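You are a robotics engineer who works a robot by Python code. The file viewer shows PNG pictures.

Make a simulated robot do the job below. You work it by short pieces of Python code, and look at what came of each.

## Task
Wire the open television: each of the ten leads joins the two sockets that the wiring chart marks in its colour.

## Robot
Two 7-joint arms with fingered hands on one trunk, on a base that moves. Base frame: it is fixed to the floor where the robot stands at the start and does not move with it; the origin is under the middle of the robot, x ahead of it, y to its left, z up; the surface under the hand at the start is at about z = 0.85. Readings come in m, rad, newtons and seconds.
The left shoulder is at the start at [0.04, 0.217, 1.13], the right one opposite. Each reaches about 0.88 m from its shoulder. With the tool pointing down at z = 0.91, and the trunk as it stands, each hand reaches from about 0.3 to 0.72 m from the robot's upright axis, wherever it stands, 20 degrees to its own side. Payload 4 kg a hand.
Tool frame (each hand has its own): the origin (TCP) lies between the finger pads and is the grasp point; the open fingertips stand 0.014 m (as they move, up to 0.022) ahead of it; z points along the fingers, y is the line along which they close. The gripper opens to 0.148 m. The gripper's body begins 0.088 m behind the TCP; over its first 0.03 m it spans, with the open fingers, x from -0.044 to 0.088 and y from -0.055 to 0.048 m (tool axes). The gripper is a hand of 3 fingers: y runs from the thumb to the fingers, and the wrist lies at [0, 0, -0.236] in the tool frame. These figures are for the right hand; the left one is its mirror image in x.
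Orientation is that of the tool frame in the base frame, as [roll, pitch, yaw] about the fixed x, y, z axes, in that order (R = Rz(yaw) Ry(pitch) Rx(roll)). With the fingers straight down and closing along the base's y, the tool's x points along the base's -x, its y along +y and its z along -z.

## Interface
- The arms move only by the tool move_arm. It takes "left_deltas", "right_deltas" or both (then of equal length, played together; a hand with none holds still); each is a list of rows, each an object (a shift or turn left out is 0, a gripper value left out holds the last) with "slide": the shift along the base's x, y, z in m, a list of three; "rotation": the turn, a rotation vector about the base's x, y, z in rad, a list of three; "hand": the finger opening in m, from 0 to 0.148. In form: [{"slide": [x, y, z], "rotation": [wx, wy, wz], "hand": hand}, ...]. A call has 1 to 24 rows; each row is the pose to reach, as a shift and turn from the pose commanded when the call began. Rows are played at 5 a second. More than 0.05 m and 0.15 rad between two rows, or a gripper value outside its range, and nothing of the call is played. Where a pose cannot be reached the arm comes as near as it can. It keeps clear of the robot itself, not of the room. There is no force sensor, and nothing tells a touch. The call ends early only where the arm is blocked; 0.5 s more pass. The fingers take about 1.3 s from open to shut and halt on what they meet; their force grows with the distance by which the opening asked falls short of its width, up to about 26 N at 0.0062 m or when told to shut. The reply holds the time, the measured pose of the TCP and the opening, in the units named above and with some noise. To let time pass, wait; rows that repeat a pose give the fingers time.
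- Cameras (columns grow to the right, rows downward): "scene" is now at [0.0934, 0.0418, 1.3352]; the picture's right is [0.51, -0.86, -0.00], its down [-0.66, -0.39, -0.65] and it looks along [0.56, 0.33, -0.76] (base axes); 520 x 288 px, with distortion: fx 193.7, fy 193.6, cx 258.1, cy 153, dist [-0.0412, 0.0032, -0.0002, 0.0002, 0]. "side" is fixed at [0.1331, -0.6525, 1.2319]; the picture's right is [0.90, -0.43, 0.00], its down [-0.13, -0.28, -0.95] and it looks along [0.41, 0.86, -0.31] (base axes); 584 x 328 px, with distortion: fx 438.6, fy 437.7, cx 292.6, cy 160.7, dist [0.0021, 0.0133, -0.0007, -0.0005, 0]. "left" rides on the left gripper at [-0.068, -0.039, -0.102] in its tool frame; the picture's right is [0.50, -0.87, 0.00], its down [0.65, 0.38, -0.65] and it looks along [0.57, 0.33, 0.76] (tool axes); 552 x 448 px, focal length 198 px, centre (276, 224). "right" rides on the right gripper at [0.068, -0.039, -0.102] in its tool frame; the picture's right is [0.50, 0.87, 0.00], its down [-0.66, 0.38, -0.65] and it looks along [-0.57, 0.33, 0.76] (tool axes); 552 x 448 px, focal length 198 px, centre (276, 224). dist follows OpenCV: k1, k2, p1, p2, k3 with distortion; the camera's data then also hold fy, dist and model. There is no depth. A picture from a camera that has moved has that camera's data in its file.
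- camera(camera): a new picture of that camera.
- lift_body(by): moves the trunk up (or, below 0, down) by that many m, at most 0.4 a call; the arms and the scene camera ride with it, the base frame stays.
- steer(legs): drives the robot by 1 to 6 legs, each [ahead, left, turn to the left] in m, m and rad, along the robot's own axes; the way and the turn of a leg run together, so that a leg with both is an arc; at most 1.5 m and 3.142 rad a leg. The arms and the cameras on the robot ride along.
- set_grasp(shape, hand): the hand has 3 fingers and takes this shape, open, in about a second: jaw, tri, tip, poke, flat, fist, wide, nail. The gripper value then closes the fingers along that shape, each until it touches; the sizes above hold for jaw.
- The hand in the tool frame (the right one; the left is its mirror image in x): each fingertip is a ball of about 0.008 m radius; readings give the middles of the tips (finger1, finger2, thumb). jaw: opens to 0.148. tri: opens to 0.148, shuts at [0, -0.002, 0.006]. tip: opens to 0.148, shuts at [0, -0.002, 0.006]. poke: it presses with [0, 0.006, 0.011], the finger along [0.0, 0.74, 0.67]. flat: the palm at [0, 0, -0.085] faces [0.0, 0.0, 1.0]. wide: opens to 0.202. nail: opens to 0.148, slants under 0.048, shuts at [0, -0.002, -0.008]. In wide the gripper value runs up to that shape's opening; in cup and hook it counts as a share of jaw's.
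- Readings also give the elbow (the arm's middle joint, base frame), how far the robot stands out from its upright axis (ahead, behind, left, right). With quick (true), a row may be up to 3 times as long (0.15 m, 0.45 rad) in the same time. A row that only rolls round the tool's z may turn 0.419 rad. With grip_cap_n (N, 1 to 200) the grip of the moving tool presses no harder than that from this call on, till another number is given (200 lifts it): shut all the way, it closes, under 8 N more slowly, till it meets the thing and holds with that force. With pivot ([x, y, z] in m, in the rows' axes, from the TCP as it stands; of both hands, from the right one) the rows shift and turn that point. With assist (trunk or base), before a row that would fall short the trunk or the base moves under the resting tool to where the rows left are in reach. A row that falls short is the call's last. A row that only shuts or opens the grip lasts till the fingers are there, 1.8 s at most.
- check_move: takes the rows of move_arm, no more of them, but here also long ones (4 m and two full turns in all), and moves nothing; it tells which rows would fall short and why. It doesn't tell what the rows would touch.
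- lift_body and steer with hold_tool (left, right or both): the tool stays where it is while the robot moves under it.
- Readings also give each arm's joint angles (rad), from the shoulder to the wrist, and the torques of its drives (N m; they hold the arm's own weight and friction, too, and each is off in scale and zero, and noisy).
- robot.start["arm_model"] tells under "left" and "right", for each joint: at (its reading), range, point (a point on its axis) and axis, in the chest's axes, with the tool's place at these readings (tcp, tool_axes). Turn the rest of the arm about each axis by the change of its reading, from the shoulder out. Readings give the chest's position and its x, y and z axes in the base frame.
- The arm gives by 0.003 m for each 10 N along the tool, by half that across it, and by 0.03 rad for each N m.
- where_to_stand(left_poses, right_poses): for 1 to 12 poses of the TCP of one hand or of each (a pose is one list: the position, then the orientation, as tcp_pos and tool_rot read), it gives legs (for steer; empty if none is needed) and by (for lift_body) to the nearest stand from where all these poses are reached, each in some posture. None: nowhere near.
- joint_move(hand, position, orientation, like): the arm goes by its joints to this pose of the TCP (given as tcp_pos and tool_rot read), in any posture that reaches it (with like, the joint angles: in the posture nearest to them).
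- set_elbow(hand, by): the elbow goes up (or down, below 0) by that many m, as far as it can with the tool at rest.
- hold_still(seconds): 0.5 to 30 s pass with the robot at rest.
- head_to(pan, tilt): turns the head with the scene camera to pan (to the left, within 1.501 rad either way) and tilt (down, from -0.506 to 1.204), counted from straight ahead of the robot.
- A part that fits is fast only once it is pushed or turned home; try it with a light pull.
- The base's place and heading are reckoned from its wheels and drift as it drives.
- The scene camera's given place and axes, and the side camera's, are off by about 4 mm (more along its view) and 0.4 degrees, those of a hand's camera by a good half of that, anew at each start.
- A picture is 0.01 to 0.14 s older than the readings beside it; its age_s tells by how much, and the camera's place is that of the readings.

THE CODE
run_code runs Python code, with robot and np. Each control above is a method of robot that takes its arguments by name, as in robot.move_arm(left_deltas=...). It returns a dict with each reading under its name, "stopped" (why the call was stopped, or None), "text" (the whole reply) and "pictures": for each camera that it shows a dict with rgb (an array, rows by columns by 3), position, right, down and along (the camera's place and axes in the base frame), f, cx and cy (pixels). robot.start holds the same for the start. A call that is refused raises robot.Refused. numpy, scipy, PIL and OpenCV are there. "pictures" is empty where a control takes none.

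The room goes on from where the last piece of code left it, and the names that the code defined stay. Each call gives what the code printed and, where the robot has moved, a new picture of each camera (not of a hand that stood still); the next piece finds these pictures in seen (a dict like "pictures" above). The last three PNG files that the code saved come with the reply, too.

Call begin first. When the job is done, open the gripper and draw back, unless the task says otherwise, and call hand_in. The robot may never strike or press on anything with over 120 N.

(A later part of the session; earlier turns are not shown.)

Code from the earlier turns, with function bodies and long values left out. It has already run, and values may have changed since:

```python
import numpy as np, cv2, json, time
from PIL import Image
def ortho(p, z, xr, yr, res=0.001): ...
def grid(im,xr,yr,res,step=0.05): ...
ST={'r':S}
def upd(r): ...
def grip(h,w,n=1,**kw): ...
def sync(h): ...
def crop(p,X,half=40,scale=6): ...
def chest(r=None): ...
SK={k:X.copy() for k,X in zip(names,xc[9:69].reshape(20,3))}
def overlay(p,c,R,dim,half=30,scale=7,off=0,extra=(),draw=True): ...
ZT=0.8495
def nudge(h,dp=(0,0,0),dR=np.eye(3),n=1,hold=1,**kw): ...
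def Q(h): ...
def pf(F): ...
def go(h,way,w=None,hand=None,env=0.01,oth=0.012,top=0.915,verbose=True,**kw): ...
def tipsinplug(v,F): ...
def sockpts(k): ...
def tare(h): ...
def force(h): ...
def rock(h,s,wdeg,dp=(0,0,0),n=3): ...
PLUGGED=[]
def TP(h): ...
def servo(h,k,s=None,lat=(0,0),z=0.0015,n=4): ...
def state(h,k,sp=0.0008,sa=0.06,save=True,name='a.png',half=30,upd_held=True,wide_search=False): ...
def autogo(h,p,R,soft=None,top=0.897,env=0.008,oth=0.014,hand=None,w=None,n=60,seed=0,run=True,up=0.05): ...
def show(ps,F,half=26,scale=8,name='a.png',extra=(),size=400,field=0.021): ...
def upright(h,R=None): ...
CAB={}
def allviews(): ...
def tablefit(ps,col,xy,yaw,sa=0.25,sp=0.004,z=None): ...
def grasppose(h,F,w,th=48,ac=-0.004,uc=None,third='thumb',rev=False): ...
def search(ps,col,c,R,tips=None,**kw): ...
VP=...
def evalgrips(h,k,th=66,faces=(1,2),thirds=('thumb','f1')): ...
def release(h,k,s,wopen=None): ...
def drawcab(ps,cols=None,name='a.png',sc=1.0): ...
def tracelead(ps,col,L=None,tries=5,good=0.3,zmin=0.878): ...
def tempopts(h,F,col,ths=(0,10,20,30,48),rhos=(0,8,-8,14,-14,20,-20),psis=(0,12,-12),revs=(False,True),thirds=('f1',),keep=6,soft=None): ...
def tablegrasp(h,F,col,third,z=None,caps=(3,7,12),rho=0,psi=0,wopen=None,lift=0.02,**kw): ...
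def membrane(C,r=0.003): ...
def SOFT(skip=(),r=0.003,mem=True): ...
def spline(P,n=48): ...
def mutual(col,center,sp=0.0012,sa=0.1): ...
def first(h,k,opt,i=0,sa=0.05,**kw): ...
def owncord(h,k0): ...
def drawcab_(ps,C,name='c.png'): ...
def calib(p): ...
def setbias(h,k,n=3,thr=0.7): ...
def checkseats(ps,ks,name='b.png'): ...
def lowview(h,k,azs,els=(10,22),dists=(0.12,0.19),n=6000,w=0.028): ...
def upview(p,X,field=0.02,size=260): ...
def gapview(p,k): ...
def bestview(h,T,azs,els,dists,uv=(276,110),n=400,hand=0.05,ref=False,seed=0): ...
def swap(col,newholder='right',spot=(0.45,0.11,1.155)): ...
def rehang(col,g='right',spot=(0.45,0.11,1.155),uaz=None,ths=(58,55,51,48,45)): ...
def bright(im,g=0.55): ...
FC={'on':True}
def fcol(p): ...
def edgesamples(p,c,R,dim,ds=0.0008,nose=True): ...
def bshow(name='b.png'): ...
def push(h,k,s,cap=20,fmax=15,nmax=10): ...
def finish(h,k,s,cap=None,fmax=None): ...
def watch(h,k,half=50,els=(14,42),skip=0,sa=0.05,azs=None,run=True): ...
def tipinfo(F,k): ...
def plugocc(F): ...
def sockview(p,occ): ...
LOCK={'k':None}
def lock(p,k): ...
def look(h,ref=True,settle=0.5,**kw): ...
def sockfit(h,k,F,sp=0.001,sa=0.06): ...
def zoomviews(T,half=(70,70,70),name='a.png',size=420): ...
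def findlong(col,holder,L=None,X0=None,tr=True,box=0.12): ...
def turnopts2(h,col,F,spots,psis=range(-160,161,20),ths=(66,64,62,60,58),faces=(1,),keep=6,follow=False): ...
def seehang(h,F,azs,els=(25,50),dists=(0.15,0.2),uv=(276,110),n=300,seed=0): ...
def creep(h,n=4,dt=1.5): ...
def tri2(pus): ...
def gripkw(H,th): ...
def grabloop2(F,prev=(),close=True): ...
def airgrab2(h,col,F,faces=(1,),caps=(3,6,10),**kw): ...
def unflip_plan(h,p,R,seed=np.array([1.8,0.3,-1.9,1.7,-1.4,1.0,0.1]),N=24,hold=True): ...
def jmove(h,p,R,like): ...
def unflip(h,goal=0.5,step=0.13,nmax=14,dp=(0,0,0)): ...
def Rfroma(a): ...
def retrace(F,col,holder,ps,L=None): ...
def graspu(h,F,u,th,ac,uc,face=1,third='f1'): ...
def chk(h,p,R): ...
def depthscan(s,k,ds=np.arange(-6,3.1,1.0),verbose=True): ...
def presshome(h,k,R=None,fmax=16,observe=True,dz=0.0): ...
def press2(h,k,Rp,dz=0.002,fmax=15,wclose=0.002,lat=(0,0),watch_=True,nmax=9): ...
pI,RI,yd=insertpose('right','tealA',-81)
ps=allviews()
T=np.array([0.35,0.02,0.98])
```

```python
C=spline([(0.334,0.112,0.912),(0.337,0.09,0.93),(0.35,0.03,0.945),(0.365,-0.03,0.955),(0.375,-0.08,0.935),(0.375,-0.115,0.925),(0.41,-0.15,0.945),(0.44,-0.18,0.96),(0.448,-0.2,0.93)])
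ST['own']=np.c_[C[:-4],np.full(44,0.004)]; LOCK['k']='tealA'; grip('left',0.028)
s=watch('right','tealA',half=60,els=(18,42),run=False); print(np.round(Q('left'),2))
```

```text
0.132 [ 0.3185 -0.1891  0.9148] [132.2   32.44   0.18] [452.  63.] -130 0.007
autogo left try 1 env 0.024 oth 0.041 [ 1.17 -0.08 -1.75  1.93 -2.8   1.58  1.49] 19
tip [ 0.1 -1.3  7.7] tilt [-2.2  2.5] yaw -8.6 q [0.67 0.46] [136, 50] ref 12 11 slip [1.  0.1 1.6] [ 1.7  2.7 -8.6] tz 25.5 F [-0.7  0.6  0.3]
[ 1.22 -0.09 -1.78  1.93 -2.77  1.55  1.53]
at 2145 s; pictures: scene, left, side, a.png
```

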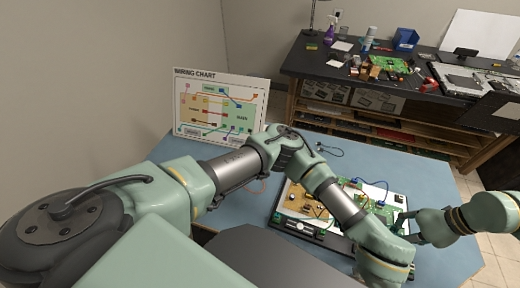

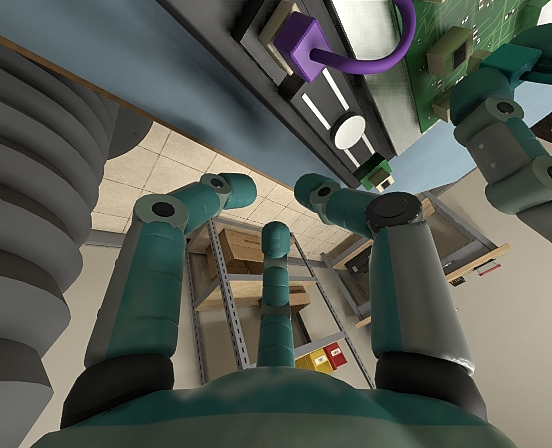

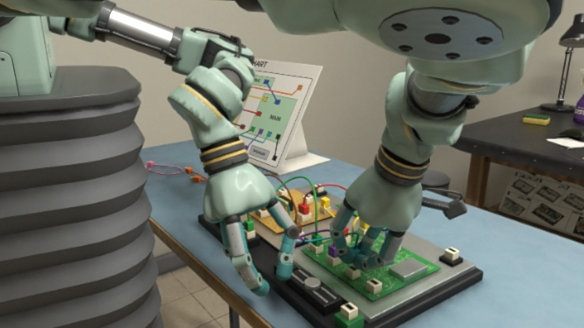

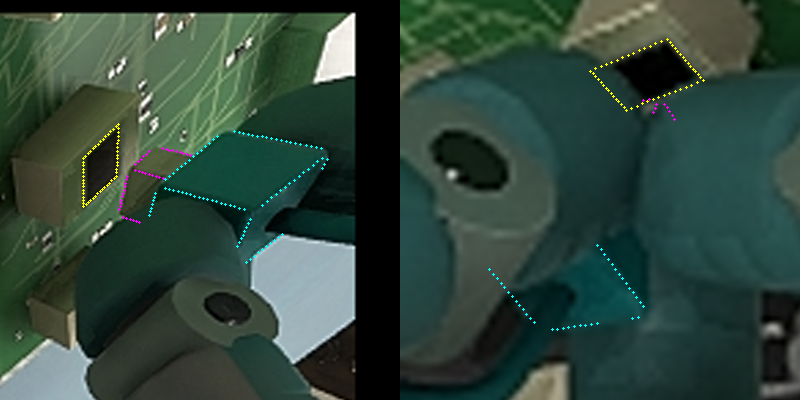

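```python
s=servo('right','tealA',s); show([s['o'],s['v']],s['F'],34,8,'b.png',extra=[(sockpts('tealA'),(255,255,0))]); Image.fromarray(upview(s['o'],SK['tealA']+[0,0,0.007],0.018,500)).save('a.png')
```

```text
tip [-0.6  2.3  3. ] tilt [-1.   1.9] yaw -2.0 q [0.67 0.73] [135, 48] ref 11 11 slip [-0.3  0.3 -0.1] [ 1.6  1.  -0.2] tz 21.2 F [-1.  -1.   0.5]
tip [0.3 0.2 1.7] tilt [ 0.6 -0.8] yaw 0.0 q [0.7  0.76] [136, 45] ref 11 11 slip [-0.1 -0.1 -0.1] [-1.4 -1.   0.4] tz 20.1 F [-0.4 -0.3  1.3]
[[2.5, 13.0, -0.3], [1.1, 2.4, 9.4], [1.0, 2.5, -8.5]]
at 2148 s; pictures: scene, right, side, b.png, a.png
```

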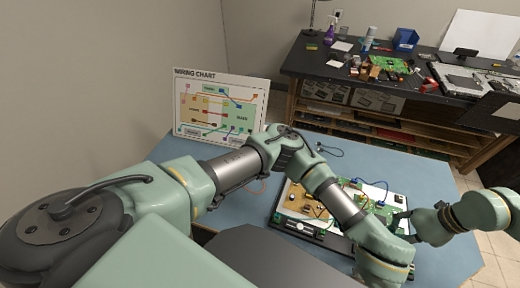

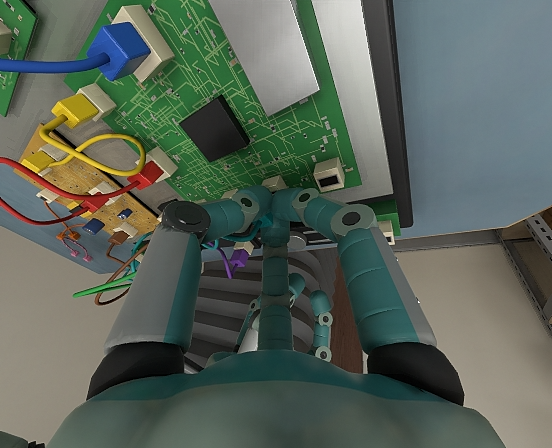

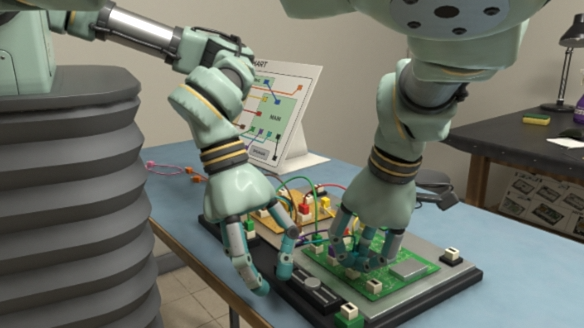

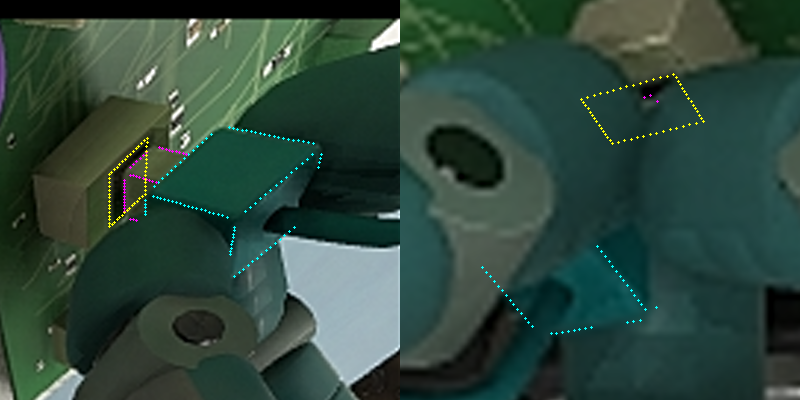

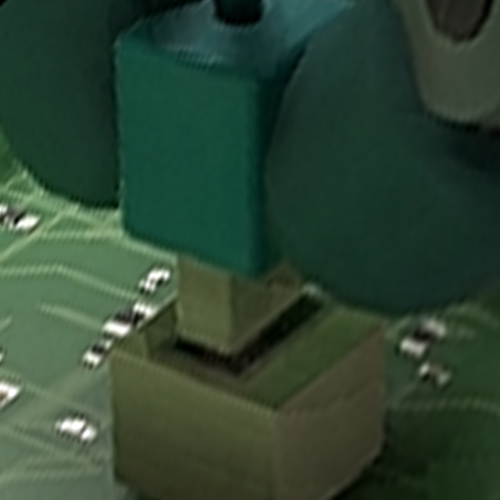

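```python
def push2(h,k,s,n=6,dz=0.002,fmax=11,stop=-5.0,lat0=(0,0),ret=True):
    ims=[]; lat=np.array(lat0,float)
    for i in range(n):
        inside=s['tip'][2]<-0.8
        wx=np.clip(-s['tilt'][1]*0.5,-2,2) if inside and abs(s['tilt'][1])>2 else 0; wy=np.clip(s['tilt'][0]*0.5,-2,2) if inside and abs(s['tilt'][0])>2 else 0
        rock(h,s,[wx,wy,0],(lat[0],lat[1],-dz),n=2); s=state(h,k,save=False); ims.append(upview(s['o'],SK[k]+[0,0,0.007],0.016,320))
        Fz=s['force'][2]; f2=s['force'][:2]; lat=np.sign(f2)*np.clip(abs(f2)-1.2,0,2)*0.0003*(s['tip'][2]<-0.5)
        if s['F']['q'][0]<0.4: print('poor fit'); break
        if s['tip'][2]>-1.0 and Fz>5: print('on rim'); break
        if s['tip'][2]<stop or Fz>fmax or abs(s['tilt']).max()>8: break
    Image.fromarray(np.hstack(ims[-4:])).save('a.png'); print(tipsinplug(s['v'],s['F'])); return s
tare('right'); s=push2('right','tealA',s)
```

```text
tip [0.2 0.  0.6] tilt [0.4 0.4] yaw -0.7 q [0.66 0.63] [128, 41] ref 11 11 slip [-0.3  0.3 -0.1] [ 1.2  0.4 -0.6] tz 19.1 F [ 1.   0.5 -0.7]
tip [ 0.4  0.1 -1.1] tilt [0.6 0.4] yaw -0.5 q [0.76 0.64] [118, 44] ref 11 11 slip [ 0.5 -0.7  1. ] [ 0.1 -0.3  0.1] tz 16.4 F [1.  0.5 0. ]
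tip [ 0.6  0.  -1.5] tilt [1.3 2.6] yaw -0.7 q [0.81 0.52] [118, 44] ref 11 11 slip [0.2 0.2 0.5] [ 2.1 -0.3 -0.1] tz 15.4 F [ 0.3 -0.6  3.4]
tip [ 0.6 -0.  -1.8] tilt [1.5 2.9] yaw -0.6 q [0.72 0.67] [121, 46] ref 11 11 slip [ 0.2 -0.2  0.5] [ 1.9 -0.1  0.2] tz 14.9 F [ 0.8 -2.3  8.5]
tip [ 0.3 -0.1 -3.2] tilt [0.3 1. ] yaw -1.2 q [0.6  0.71] [116, 49] ref 11 11 slip [-0.1 -0.2  0.4] [-0.7  1.5 -0.6] tz 13.3 F [-0.5 -2.6 10.1]
tip [ 0.  -0.2 -4. ] tilt [-0.5  1.7] yaw -0.5 q [0.67 0.76] [110, 45] ref 11 11 slip [-0.7  0.3 -0.3] [0.5 0.8 0.7] tz 12.8 F [-0.6 -2.5 10.2]
[[2.3, 12.4, 0.4], [2.3, 3.8, 8.7], [1.7, 3.3, -7.5]]
at 2159 s; pictures: scene, right, side, a.png
```

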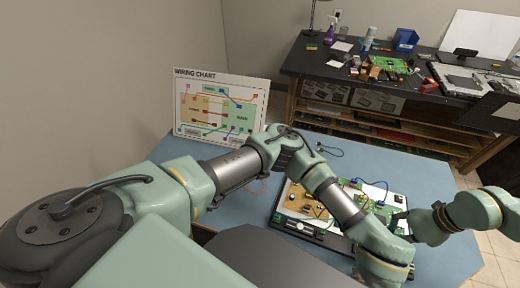

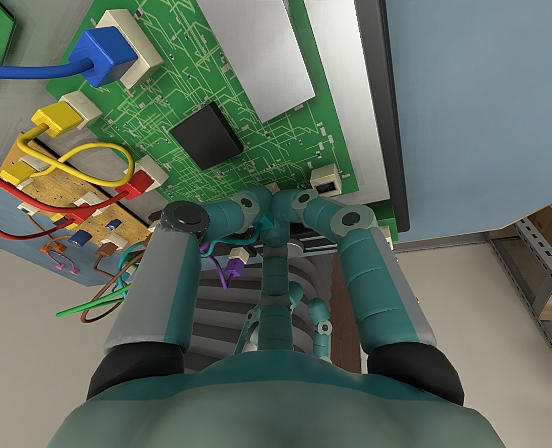

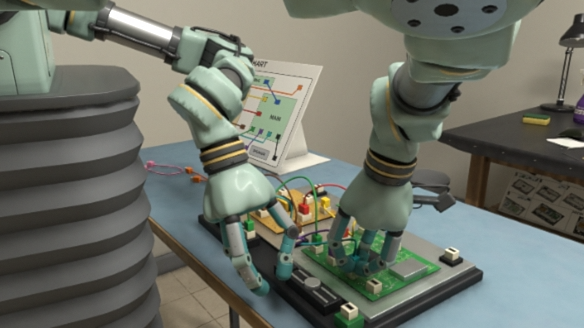

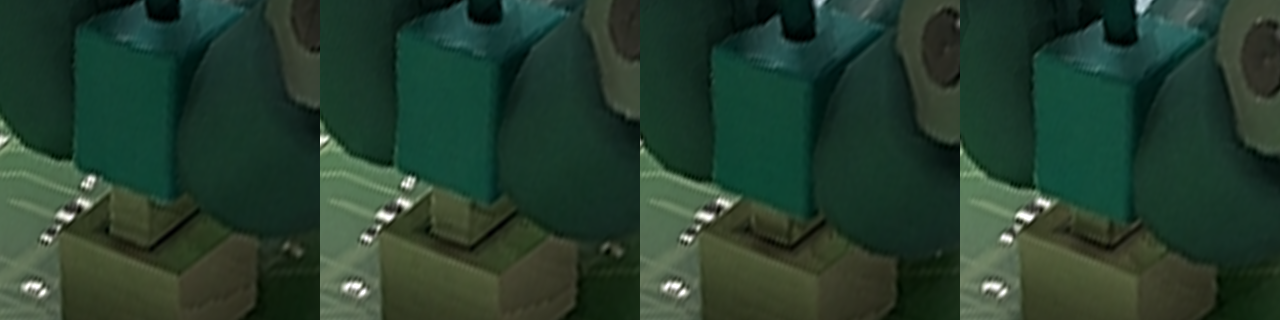

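```python
s=push2('right','tealA',s,n=2,fmax=12.5,lat0=(0,-0.0003))
F=release('right','tealA',s); Image.fromarray(upview(look('left',settle=0),SK['tealA']+[0,0,0.010],0.02,400)).save('b.png')
```

```text
tip [ 0.1 -0.2 -5.4] tilt [0.3 0.9] yaw -1.5 q [0.62 0.53] [106, 47] ref 11 11 slip [ 0.2  0.3 -0.2] [-0.7 -0.9 -1.1] tz 11.6 F [-0.1 -0.7 12.3]
[[2.2, 12.7, 0.4], [1.9, 4.2, 8.9], [2.8, 2.3, -7.2]]
unload F [ 5.2  1.6 -3.3]
tealA tip [-1.51  1.56 -6.67] tilt [-1.   1.5] q [0.33 0.69] ref [11, 11]
at 2169 s; pictures: scene, right, side, a.png, b.png
```

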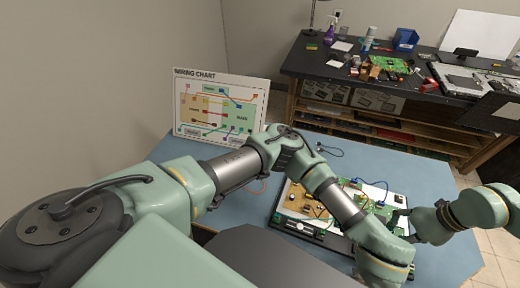

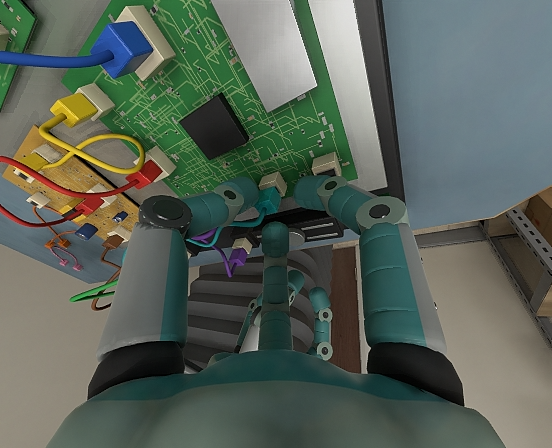

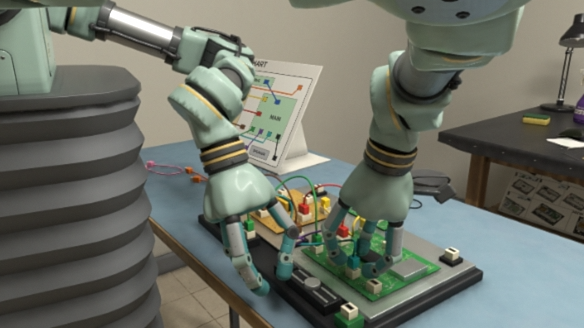

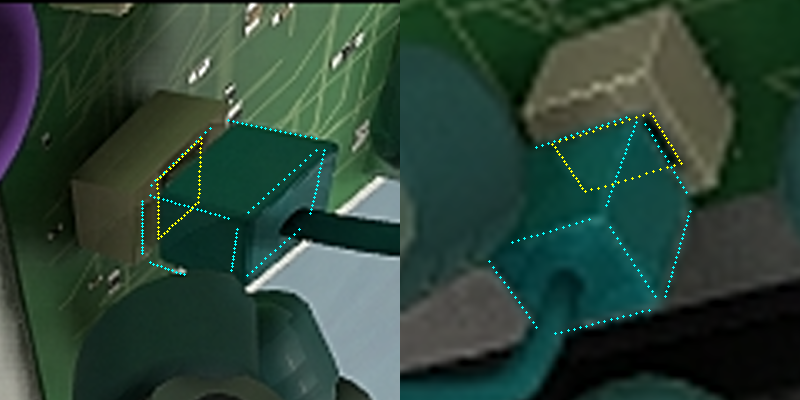

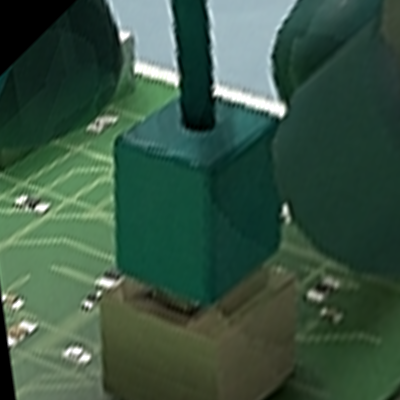

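```python
press2('right','tealA',upright('right'),dz=0.003)
```

```text
fine [[-0.1, -0.1, -1.1], [0.3, 0.4, 0.6]] [-0.1  0.1  0.1]
lock None
press (F,tz) [(6.9, 33.3), (7.1, 31.0), (11.7, 29.5), (19.6, 29.1)] [5.8 5.8 5. ] F [ 1.7 -0.2 19.6]
unload [2.6, -0.7]
at 2182 s; pictures: scene, right, side, a.png
```

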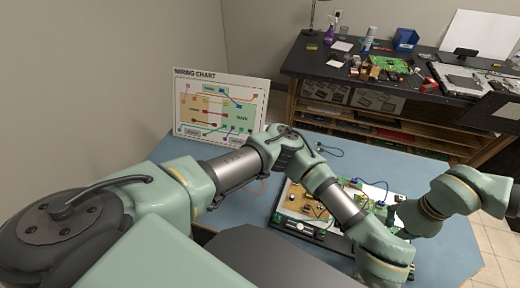

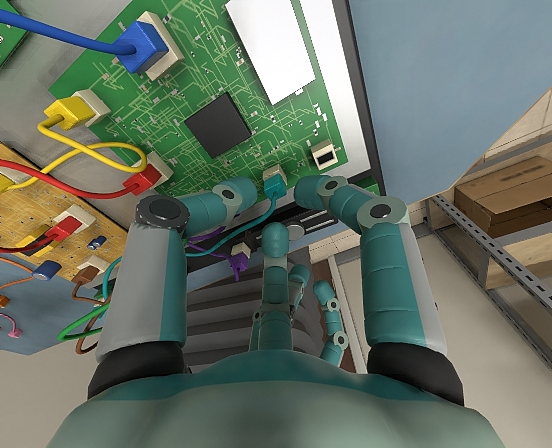

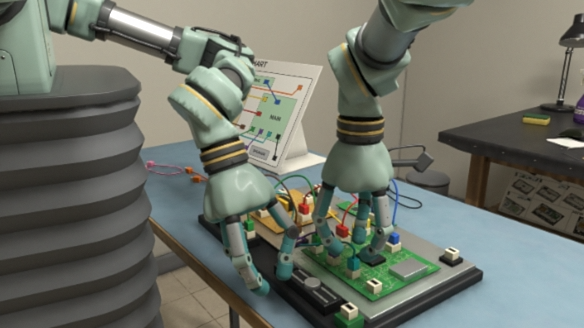

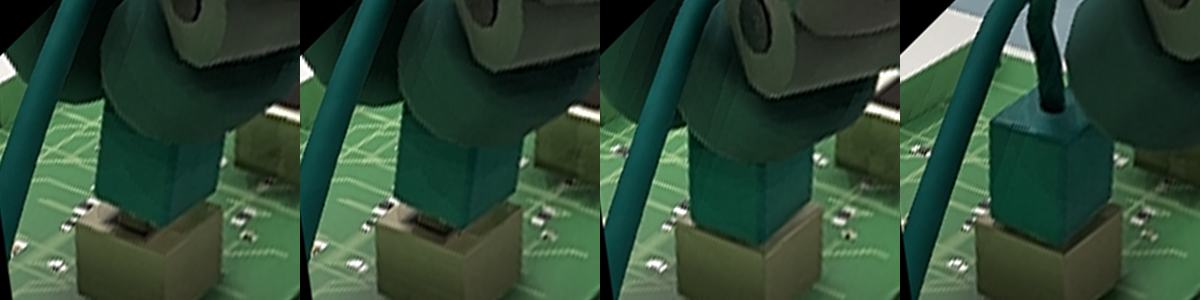

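```python
LOCK['k']=None; vL=look('left'); Image.fromarray(np.hstack([upview(vL,SK[k]+[0,0,0.004],0.018,400) for k in ('purpleB','tealA')])).save('b.png')
sync('right'); nudge('right',[0,-0.01,0.03],n=3); nudge('right',[0.02,-0.05,0.07],n=4)
sync('left'); nudge('left',[0,0.005,0.05],n=3)
CAB['teal']=spline([(0.334,0.112,0.912),(0.337,0.09,0.93),(0.35,0.03,0.945),(0.365,-0.03,0.955),(0.375,-0.08,0.935),(0.38,-0.115,0.925),(0.41,-0.15,0.925),(0.44,-0.18,0.93),(0.448,-0.2,0.912)])
autogo('left',np.array((0.40,-0.02,1.09)),VP['left'][1],soft=SOFT(),hand=0.05)
autogo('right',np.array((0.42,-0.24,1.08)),VP['right'][1],soft=SOFT(),hand=0.05)
ps=allviews(); tracelead(ps,'teal',tries=0); drawcab(ps[:2])
```

```text
autogo left try 0 env 0.062 oth 0.054 [ 1.5   0.54 -1.43  2.17 -2.03  1.38  0.81] 8
autogo right try 0 env 0.067 oth 0.131 [ 1.92  1.12 -2.02  1.98 -1.4   1.25 -0.29] 5
teal cost 0.77 len 0.518 [[0.402, -0.115, 0.92], [0.356, 0.002, 0.958], [0.381, -0.033, 0.96], [0.39, -0.046, 0.947], [0.401, -0.043, 0.922], [0.352, 0.076, 0.911]]
at 2191 s; pictures: scene, right, left, side, b.png, a.png
```

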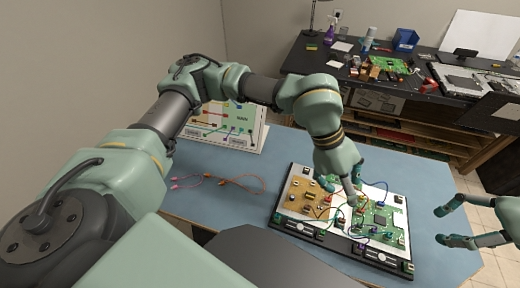

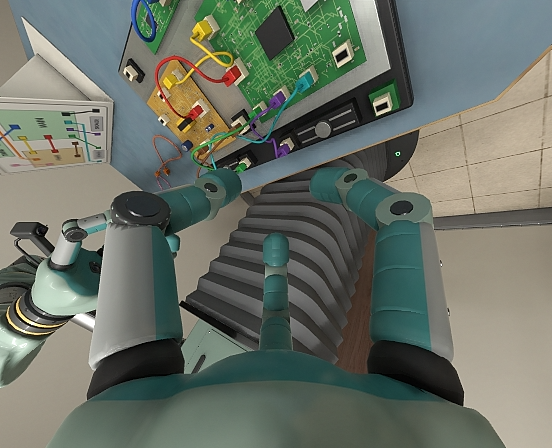

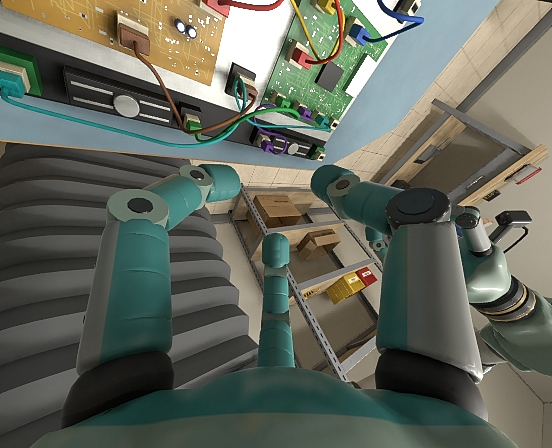

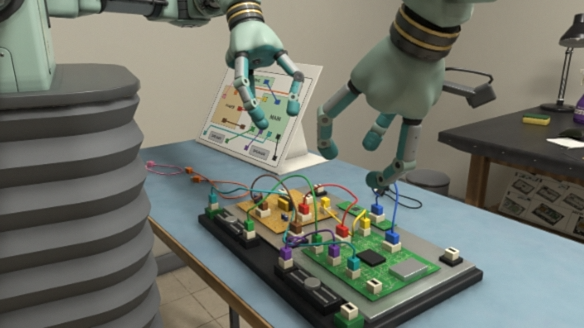

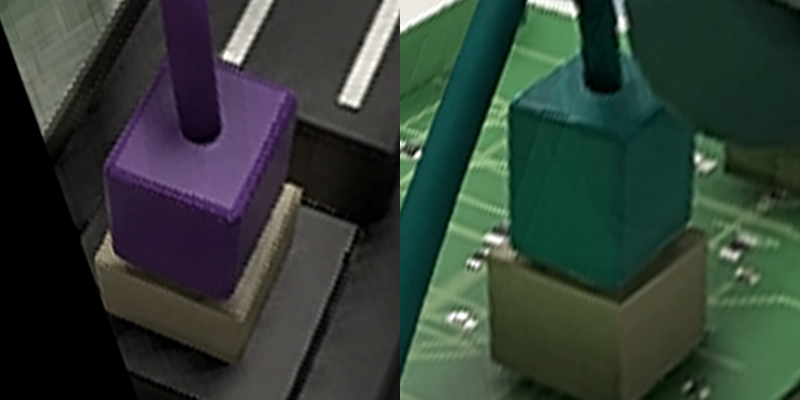

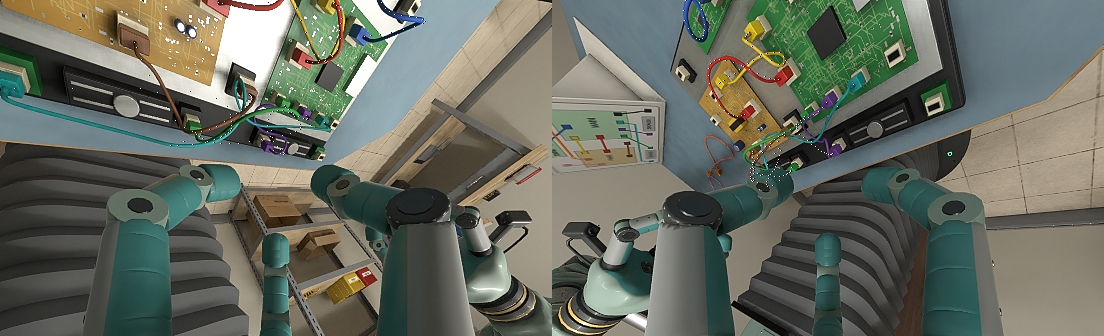

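```python
CAB['teal']=spline([(0.448,-0.2,0.912),(0.44,-0.185,0.93),(0.42,-0.15,0.925),(0.405,-0.10,0.915),(0.41,-0.05,0.91),(0.385,-0.04,0.945),(0.36,-0.01,0.958),(0.345,0.04,0.945),(0.337,0.09,0.93),(0.334,0.112,0.912)])
print(PLUGGED)
def withtrunk(dz,f):
    old=list(ST['r']['chest position']); ST['r']['chest position']=list(np.array(old)+[0,0,dz])
    try: return f()
    finally: ST['r']['chest position']=old
for dz in (0,-0.15,-0.25):
    print('trunk',dz); withtrunk(dz,lambda:[evalgrips(h,k,th=73,thirds=('f1',)) for k in ('blackA','blackB') for h in ('left','right')])
```

```text
['redA', 'redB', 'yellowA', 'yellowB', 'blueA', 'blueB', 'brownA', 'brownB', 'greenA', 'greenB', 'purpleA', 'purpleB', 'tealB', 'tealA']
trunk 0
  blackA left face 1 f1 lean 99 env -0.0090 soft -0.008 lim 0.17 q7 0.7
  blackA left face 1 f1 lean -81 no ik
  blackA left face 2 f1 lean 9 no ik
  blackA left face 2 f1 lean 189 no ik
  blackA right face 1 f1 lean 99 env -0.0090 soft -0.008 lim 0.24 q7 -2.8
  blackA right face 1 f1 lean -81 env 0.0051 soft 0.033 lim 0.74 q7 -0.3
  blackA right face 2 f1 lean 9 env 0.0046 soft 0.010 lim 0.56 q7 -1.9
  blackA right face 2 f1 lean 189 env 0.0046 soft 0.010 lim 0.30 q7 2.0
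  blackB left face 1 f1 lean 99 env 0.0051 soft 0.046 lim 0.11 q7 0.8
  blackB left face 1 f1 lean -81 no ik
  blackB left face 2 f1 lean 9 no ik
  blackB left face 2 f1 lean 189 no ik
  blackB right face 1 f1 lean 99 env 0.0051 soft 0.046 lim 0.25 q7 -2.7
  blackB right face 1 f1 lean -81 env 0.0051 soft 0.061 lim 0.54 q7 -0.2
  blackB right face 2 f1 lean 9 env 0.0046 soft 0.055 lim 0.54 q7 -1.8
  blackB right face 2 f1 lean 189 env 0.0046 soft 0.060 lim 0.16 q7 2.1
trunk -0.15
  blackA left face 1 f1 lean 99 env -0.0090 soft -0.008 lim 0.19 q7 0.7
  blackA left face 1 f1 lean -81 no ik
  blackA left face 2 f1 lean 9 no ik
  blackA left face 2 f1 lean 189 no ik
  blackA right face 1 f1 lean 99 env -0.0090 soft -0.008 lim 0.10 q7 2.9
  blackA right face 1 f1 lean -81 env 0.0051 soft 0.033 lim 0.63 q7 -0.3
  blackA right face 2 f1 lean 9 env 0.0046 soft 0.010 lim 0.58 q7 -2.0
  blackA right face 2 f1 lean 189 env 0.0046 soft 0.010 lim 0.24 q7 1.7
  blackB left face 1 f1 lean 99 env 0.0051 soft 0.046 lim 0.11 q7 0.9
  blackB left face 1 f1 lean -81 no ik
  blackB left face 2 f1 lean 9 no ik
  blackB left face 2 f1 lean 189 no ik
  blackB right face 1 f1 lean 99 env 0.0051 soft 0.046 lim 0.10 q7 -2.9
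  blackB right face 1 f1 lean -81 env 0.0051 soft 0.061 lim 0.43 q7 -0.3
  blackB right face 2 f1 lean 9 env 0.0046 soft 0.055 lim 0.58 q7 -1.9
  blackB right face 2 f1 lean 189 env 0.0046 soft 0.060 lim 0.05 q7 1.7
trunk -0.25
  blackA left face 1 f1 lean 99 env -0.0090 soft -0.008 lim 0.18 q7 0.7
  blackA left face 1 f1 lean -81 no ik
  blackA left face 2 f1 lean 9 no ik
  blackA left face 2 f1 lean 189 no ik
  blackA right face 1 f1 lean 99 env -0.0090 soft -0.008 lim 0.04 q7 3.0
  blackA right face 1 f1 lean -81 env 0.0051 soft 0.033 lim 0.68 q7 -0.4
  blackA right face 2 f1 lean 9 env 0.0046 soft 0.010 lim 0.57 q7 -2.1
  blackA right face 2 f1 lean 189 env 0.0046 soft 0.010 lim 0.30 q7 1.6
  blackB left face 1 f1 lean 99 env 0.0051 soft 0.046 lim 0.11 q7 0.8
  blackB left face 1 f1 lean -81 no ik
  blackB left face 2 f1 lean 9 no ik
  blackB left face 2 f1 lean 189 no ik
  blackB right face 1 f1 lean 99 env 0.0051 soft 0.046 lim 0.17 q7 2.8
  blackB right face 1 f1 lean -81 env 0.0051 soft 0.061 lim 0.49 q7 -0.4
  blackB right face 2 f1 lean 9 env 0.0046 soft 0.055 lim 0.59 q7 -2.0
  blackB right face 2 f1 lean 189 env 0.0046 soft 0.060 lim 0.11 q7 1.6
at 2191 s; pictures: none, as the robot has not moved
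```

```python
autogo('left',np.array((0.48,0.18,1.24)),VP['left'][1],soft=SOFT(),hand=0.05)
autogo('right',np.array((0.45,-0.22,1.24)),VP['right'][1],soft=SOFT(),hand=0.05)
r=upd(robot.lift_body(by=-0.15)); sync('left'); sync('right'); print(chest()[0],np.round(Q('left'),2),np.round(Q('right'),2))
v=bestview('left',(0.73,0.09,ZT),(140,220),(50,80),(0.18,0.26),uv=(276,110))
xr,yr=(0.64,0.82),(-0.04,0.18)
Image.fromarray(grid(ortho(v,ZT+0.004,xr,yr,0.00025),xr,yr,0.00025,0.02)).save('a.png')
```

```text
autogo left try 0 env 0.165 oth 0.112 [ 1.8   0.91 -1.37  1.76 -1.62  1.76 -0.04] 9
autogo right try 0 env 0.077 oth 0.177 [ 2.17  0.98 -1.9   1.76 -1.29  1.63 -0.37] 6
[ 0.0041 -0.0001  1.1338] [ 1.79  0.91 -1.36  1.77 -1.62  1.76 -0.03] [ 2.19  0.98 -1.92  1.76 -1.28  1.61 -0.38]
autogo left try 0 env 0.018 oth 0.097 [ 1.63  0.31 -1.71  1.29 -2.2   1.47 -0.04] 10
[147.89  77.41   0.18]
at 2202 s; pictures: scene, right, left, side, a.png
```

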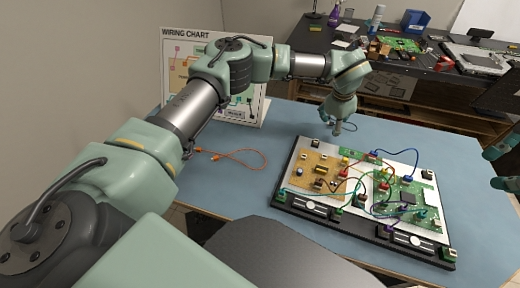

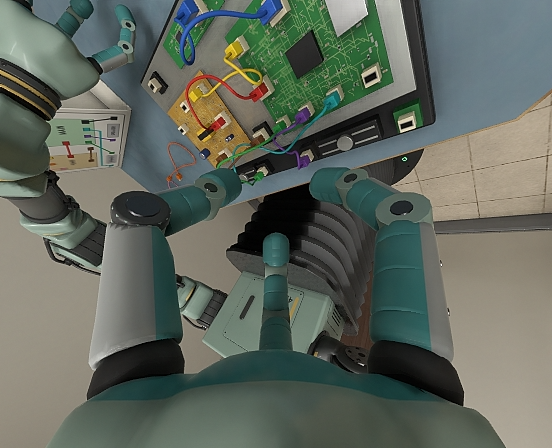

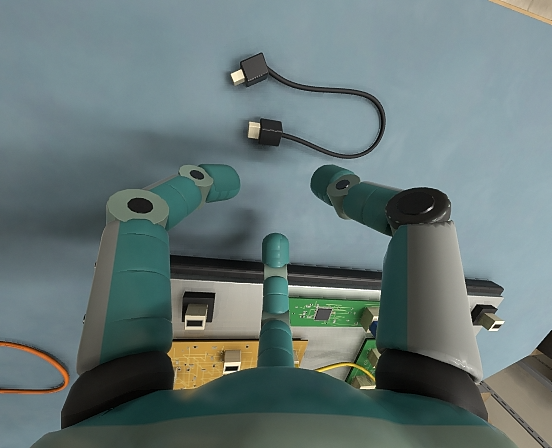

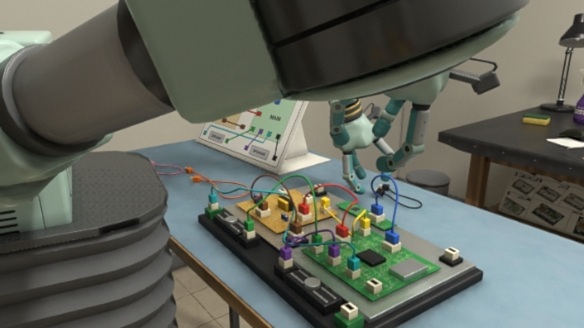

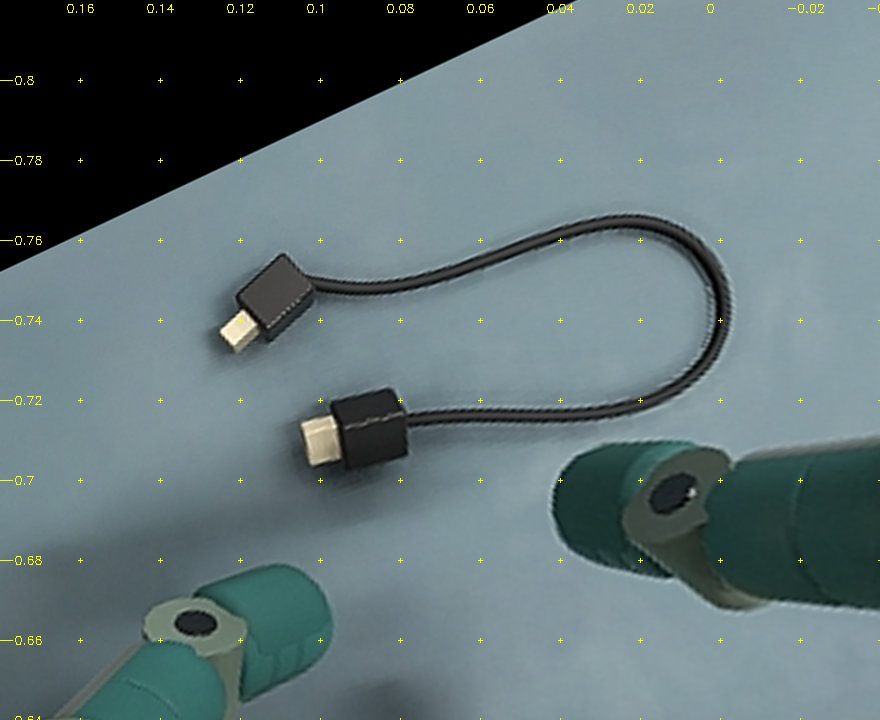

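```python
FC['on']=True
K1=tablefit([v],'black',(0.712,0.087),100); K2=tablefit([v],'black',(0.745,0.111),140)
K1f=search([v],'black',K1['c'],K1['R'],sp=0.001,sa=0.3,rollfree=True,tries=3); pf(K1f)
Image.fromarray(np.hstack([overlay(v,F['c'],F['R'],F['dim'],26,8) for F in (K1,K1f,K2)])).save('a.png')
print('K1'); o1=tempopts('left',K1,'black',ths=(0,10,20,30,40)); print('K2'); o2=tempopts('left',K2,'black',ths=(0,10,20,30,40,48))
```

```text
c [0.714  0.0882 0.8551] a [-0.286  0.958 -0.002] Y [-0.958 -0.286  0.002] q [0.48] sd [0.5 0.5 0.6 0.6 0.6 0.7] s [111. 111.]
   flat az 107
c [0.7448 0.111  0.8557] a [-0.673  0.739 -0.002] Y [0.001 0.003 1.   ] q [0.77] sd [0.5 0.5 0.6 0.4 0.5 0.3] s [155. 155.]
   on edge az 132
c [0.7126 0.088  0.8556] a [-0.233  0.972  0.01 ] Y [0.705 0.162 0.69 ] q [0.84] sd [0.1 0.1 0.9 2.1 1.1 0.5] s [156. 156. 156.]
K1
(np.float64(14.693103035026063), 'f1', 0, 12, {'th': 40, 'uc': np.float64(0.0028000000000000004), 'ac': -0.001, 'rev': True}, np.float64(0.028), array([ 1.05,  0.16, -0.37,  0.93, -2.72,  1.73,  2.85]))
K2
(np.float64(5.118497542631116), 'f1', 0, 0, {'th': 40, 'uc': 0.002, 'ac': -0.001, 'rev': True}, np.float64(0.027), array([ 1.5 ,  0.4 , -1.77,  0.92, -1.37,  0.82, -2.8 ]))
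(np.float64(5.1447714172913175), 'f1', 0, 0, {'th': 30, 'uc': 0.002, 'ac': -0.001, 'rev': True}, np.float64(0.028), array([ 1.52,  0.28, -1.73,  0.71, -1.52,  1.1 , -2.89]))
(np.float64(5.346518952923888), 'f1', 0, 0, {'th': 48, 'uc': 0.002, 'ac': -0.001, 'rev': True}, np.float64(0.026), array([ 1.47,  0.48, -1.76,  1.02, -1.26,  0.62, -2.82]))
(np.float64(12.123952761807324), 'f1', -8, 0, {'th': 48, 'uc': np.float64(0.004165942716321113), 'ac': -0.001, 'rev': True}, np.float64(0.032), array([ 1.56,  0.48, -1.96,  1.15, -1.37,  0.42, -2.56]))
(np.float64(12.342203557662833), 'f1', -8, 0, {'th': 40, 'uc': np.float64(0.004165942716321113), 'ac': -0.001, 'rev': True}, np.float64(0.029), array([ 1.58,  0.42, -1.92,  1.08, -1.5 ,  0.64, -2.55]))
(np.float64(13.35125358565573), 'f1', 0, 12, {'th': 48, 'uc': 0.002, 'ac': -0.001, 'rev': True}, np.float64(0.026), array([ 1.64,  0.44, -2.13,  1.2 , -1.5 ,  0.31, -2.02]))
at 2202 s; pictures: a.png
```

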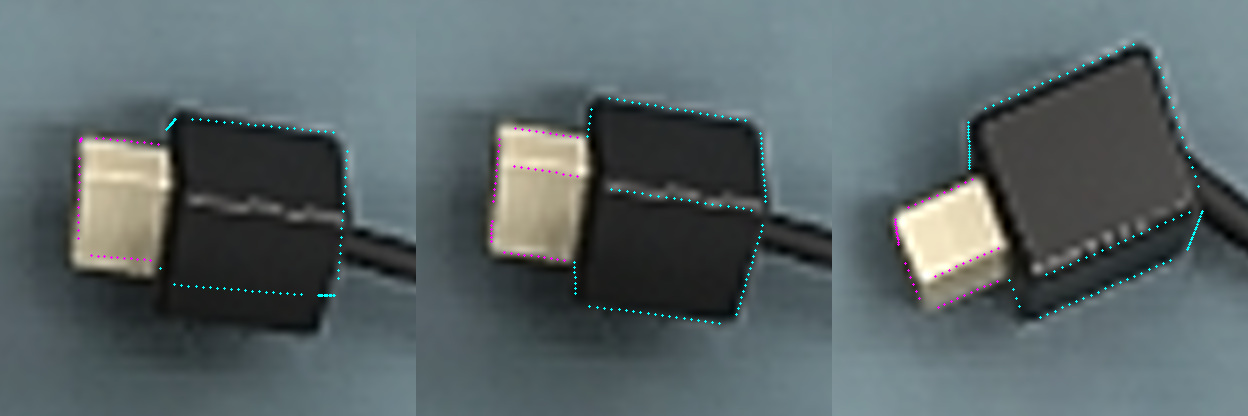

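```python
o2=tempopts('left',K2,'black',ths=(20,30,40),thirds=('thumb','f2','f1'),rhos=(0,),psis=(0,),keep=9)
```

```text
(np.float64(0.9278049826323258), 'thumb', 0, 0, {'th': 40, 'uc': 0.002, 'ac': -0.001, 'rev': True}, np.float64(0.027), array([ 1.36,  0.41, -1.4 ,  0.92, -1.77,  1.02, -0.71]))
(np.float64(0.9757039833121741), 'thumb', 0, 0, {'th': 30, 'uc': 0.002, 'ac': -0.001, 'rev': True}, np.float64(0.028), array([ 1.44,  0.28, -1.48,  0.71, -1.79,  1.21, -0.81]))
(np.float64(1.846098471895126), 'f2', 0, 0, {'th': 30, 'uc': 0.002, 'ac': -0.001, 'rev': True}, np.float64(0.028), array([ 1.37,  0.26, -1.23,  0.71, -2.05,  1.33,  1.24]))
(np.float64(2.3074779163610275), 'f2', 0, 0, {'th': 40, 'uc': 0.002, 'ac': -0.001, 'rev': True}, np.float64(0.027), array([ 1.26,  0.38, -1.13,  0.92, -2.03,  1.17,  1.33]))
(np.float64(5.118497542631116), 'f1', 0, 0, {'th': 40, 'uc': 0.002, 'ac': -0.001, 'rev': True}, np.float64(0.027), array([ 1.5 ,  0.4 , -1.77,  0.92, -1.37,  0.82, -2.8 ]))
(np.float64(5.1447714172913175), 'f1', 0, 0, {'th': 30, 'uc': 0.002, 'ac': -0.001, 'rev': True}, np.float64(0.028), array([ 1.52,  0.28, -1.73,  0.71, -1.52,  1.1 , -2.89]))
at 2202 s; pictures: none, as the robot has not moved
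```

```python
K2=tablegrasp('left',K2,'black','thumb',th=33,uc=0.002,ac=-0.002,rev=True,caps=(3,7,11),wopen=0.027); print(np.round(Q('left'),2))
```

```text
autogo left try 0 env 0.034 oth 0.123 [ 1.48  0.34 -1.44  0.83 -1.81  1.23 -0.75] 4
   refit [-1.6 -0.   0.3] [0.74] [133]
  fine [[-2.9, 0.8, -5.1], [-0.3, -0.6, 0.3]] [0.2 0.1 0.1]
   refit [ 1.2 -0.2 -0.3] [0.65] [149]
   err [ 2.1 -2.9 -6.8] [ 0.7 -0.1 -4.4]
Traceback (most recent call last):
  File "code334", line 1, in <module>
    K2=tablegrasp('left',K2,'black','thumb',th=33,uc=0.002,ac=-0.002,rev=True,caps=(3,7,11),wopen=0.027); print(np.round(Q('left'),2))
  File "code129", line 8, in tablegrasp
    if np.linalg.norm(e)>0.005 or F['q'][0]<0.5: show([v],F); raise RuntimeError('grasp off')
                                                              ^^^^^^^^^^^^^^^^^^^^^^^^^^^^^^^
RuntimeError: grasp off
at 2210 s; pictures: scene, left, side, a.png
```

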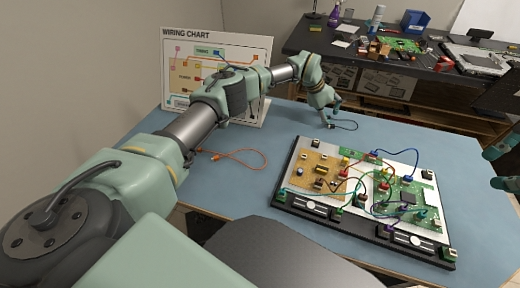

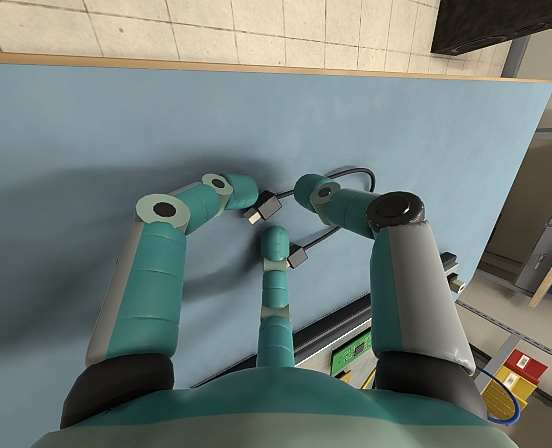

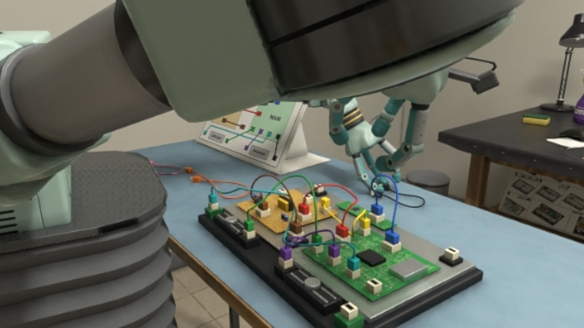

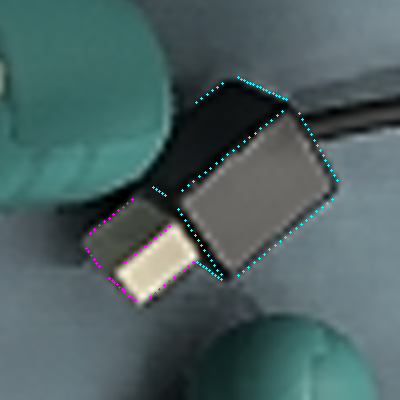

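```python
tare('left'); sync('left'); nudge('left',[0,0,0.014],n=3,hold=2); print(np.round(-force('left'),1))
v=look('left',ref=False); K1=search([v],'black',K1f['c']+[0,0,0.002],K1f['R'],sp=0.002,sa=0.3,rollfree=True,tries=3); pf(K1)
K2=tablefit([v],'black',(0.745,0.111),132)
pg,Rg=grasppose('left',K2,False,third='thumb',th=33,uc=0.002,ac=-0.002,rev=True); print(np.round(pg+TP('left')@Rg.T,4))
Image.fromarray(crop(v,K2['c'],70,5)).save('a.png')
```

```text
[-0.4  4.4  8.8]
c [0.7053 0.0867 0.8622] a [-0.442  0.893  0.088] Y [ 0.579  0.359 -0.732] q [0.87] sd [1.3 1.7 2.1 6.  4.  7.4] s [21. 21. 21.]
c [0.7431 0.1111 0.8555] a [-0.612  0.791 -0.003] Y [-0.002  0.002  1.   ] q [0.57] sd [0.5 0.6 0.6 0.6 0.6 0.7] s [64. 64.]
   on edge az 128
[[0.7541 0.1257 0.8545]
 [0.7252 0.1039 0.8553]
 [0.7573 0.0939 0.8727]]
at 2212 s; pictures: scene, left, side, a.png
```

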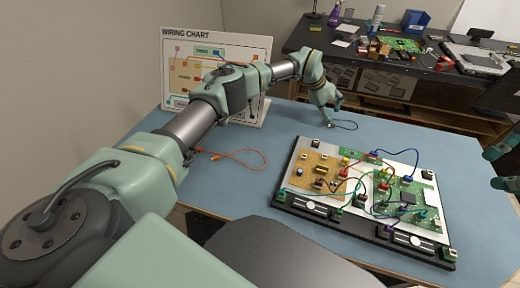

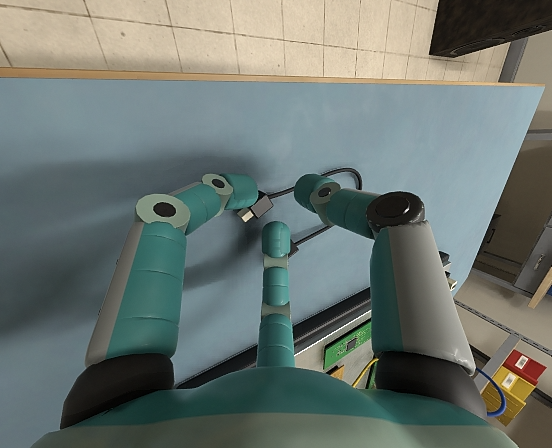

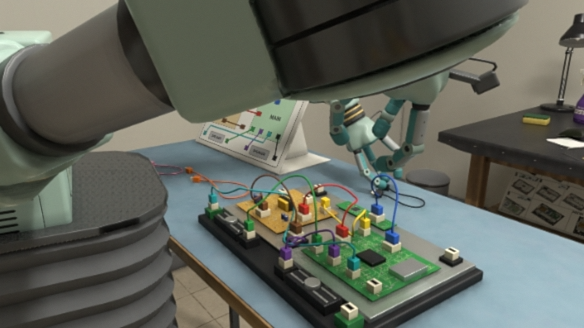

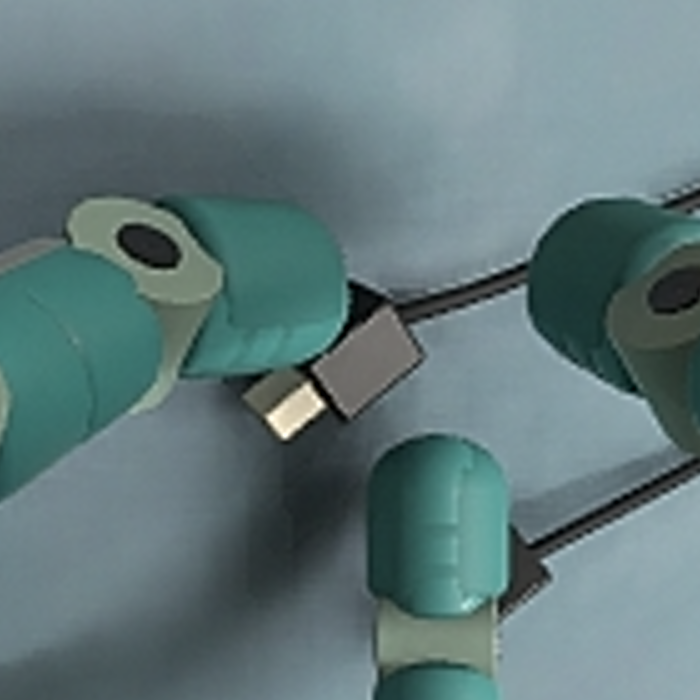

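```python
sync('left'); nudge('left',[-0.01,0,0.03],n=3)
v=bestview('left',(0.73,0.10,ZT),(140,220),(55,85),(0.16,0.22),uv=(276,110))
K2=tablefit([v],'black',(0.744,0.111),130); K1=search([v],'black',np.array([0.712,0.088,0.858]),K1f['R'],sp=0.003,sa=0.3,rollfree=True,tries=3); pf(K1)
K2f=search([v],'black',K2['c'],K2['R'],sp=0.002,sa=0.1,tries=2); pf(K2f)
xr,yr=(0.68,0.78),(0.04,0.16)
Image.fromarray(grid(ortho(v,ZT+0.006,xr,yr,0.00015),xr,yr,0.00015,0.02)).save('a.png')
```

```text
autogo left try 0 env 0.015 oth 0.106 [ 1.63  0.25 -1.75  1.15 -2.12  1.5  -0.16] 4
[147.89  82.41   0.16]
c [0.7448 0.1116 0.8559] a [-0.613  0.79  -0.003] Y [0.001 0.005 1.   ] q [0.86] sd [0.5 0.5 0.6 0.4 0.4 0.3] s [160. 160.]
   on edge az 128
c [0.7033 0.0823 0.8558] a [-0.495  0.866  0.069] Y [-0.619 -0.295 -0.728] q [0.9] sd [0.1 0.2 0.8 1.4 1.2 0.4] s [166. 167. 165.]
c [0.7452 0.1117 0.8535] a [-0.617  0.787  0.013] Y [0.027 0.004 1.   ] q [0.84] sd [0.2 0.1 0.9 0.8 1.  0.4] s [171. 170.]
at 2215 s; pictures: scene, left, side, a.png
```

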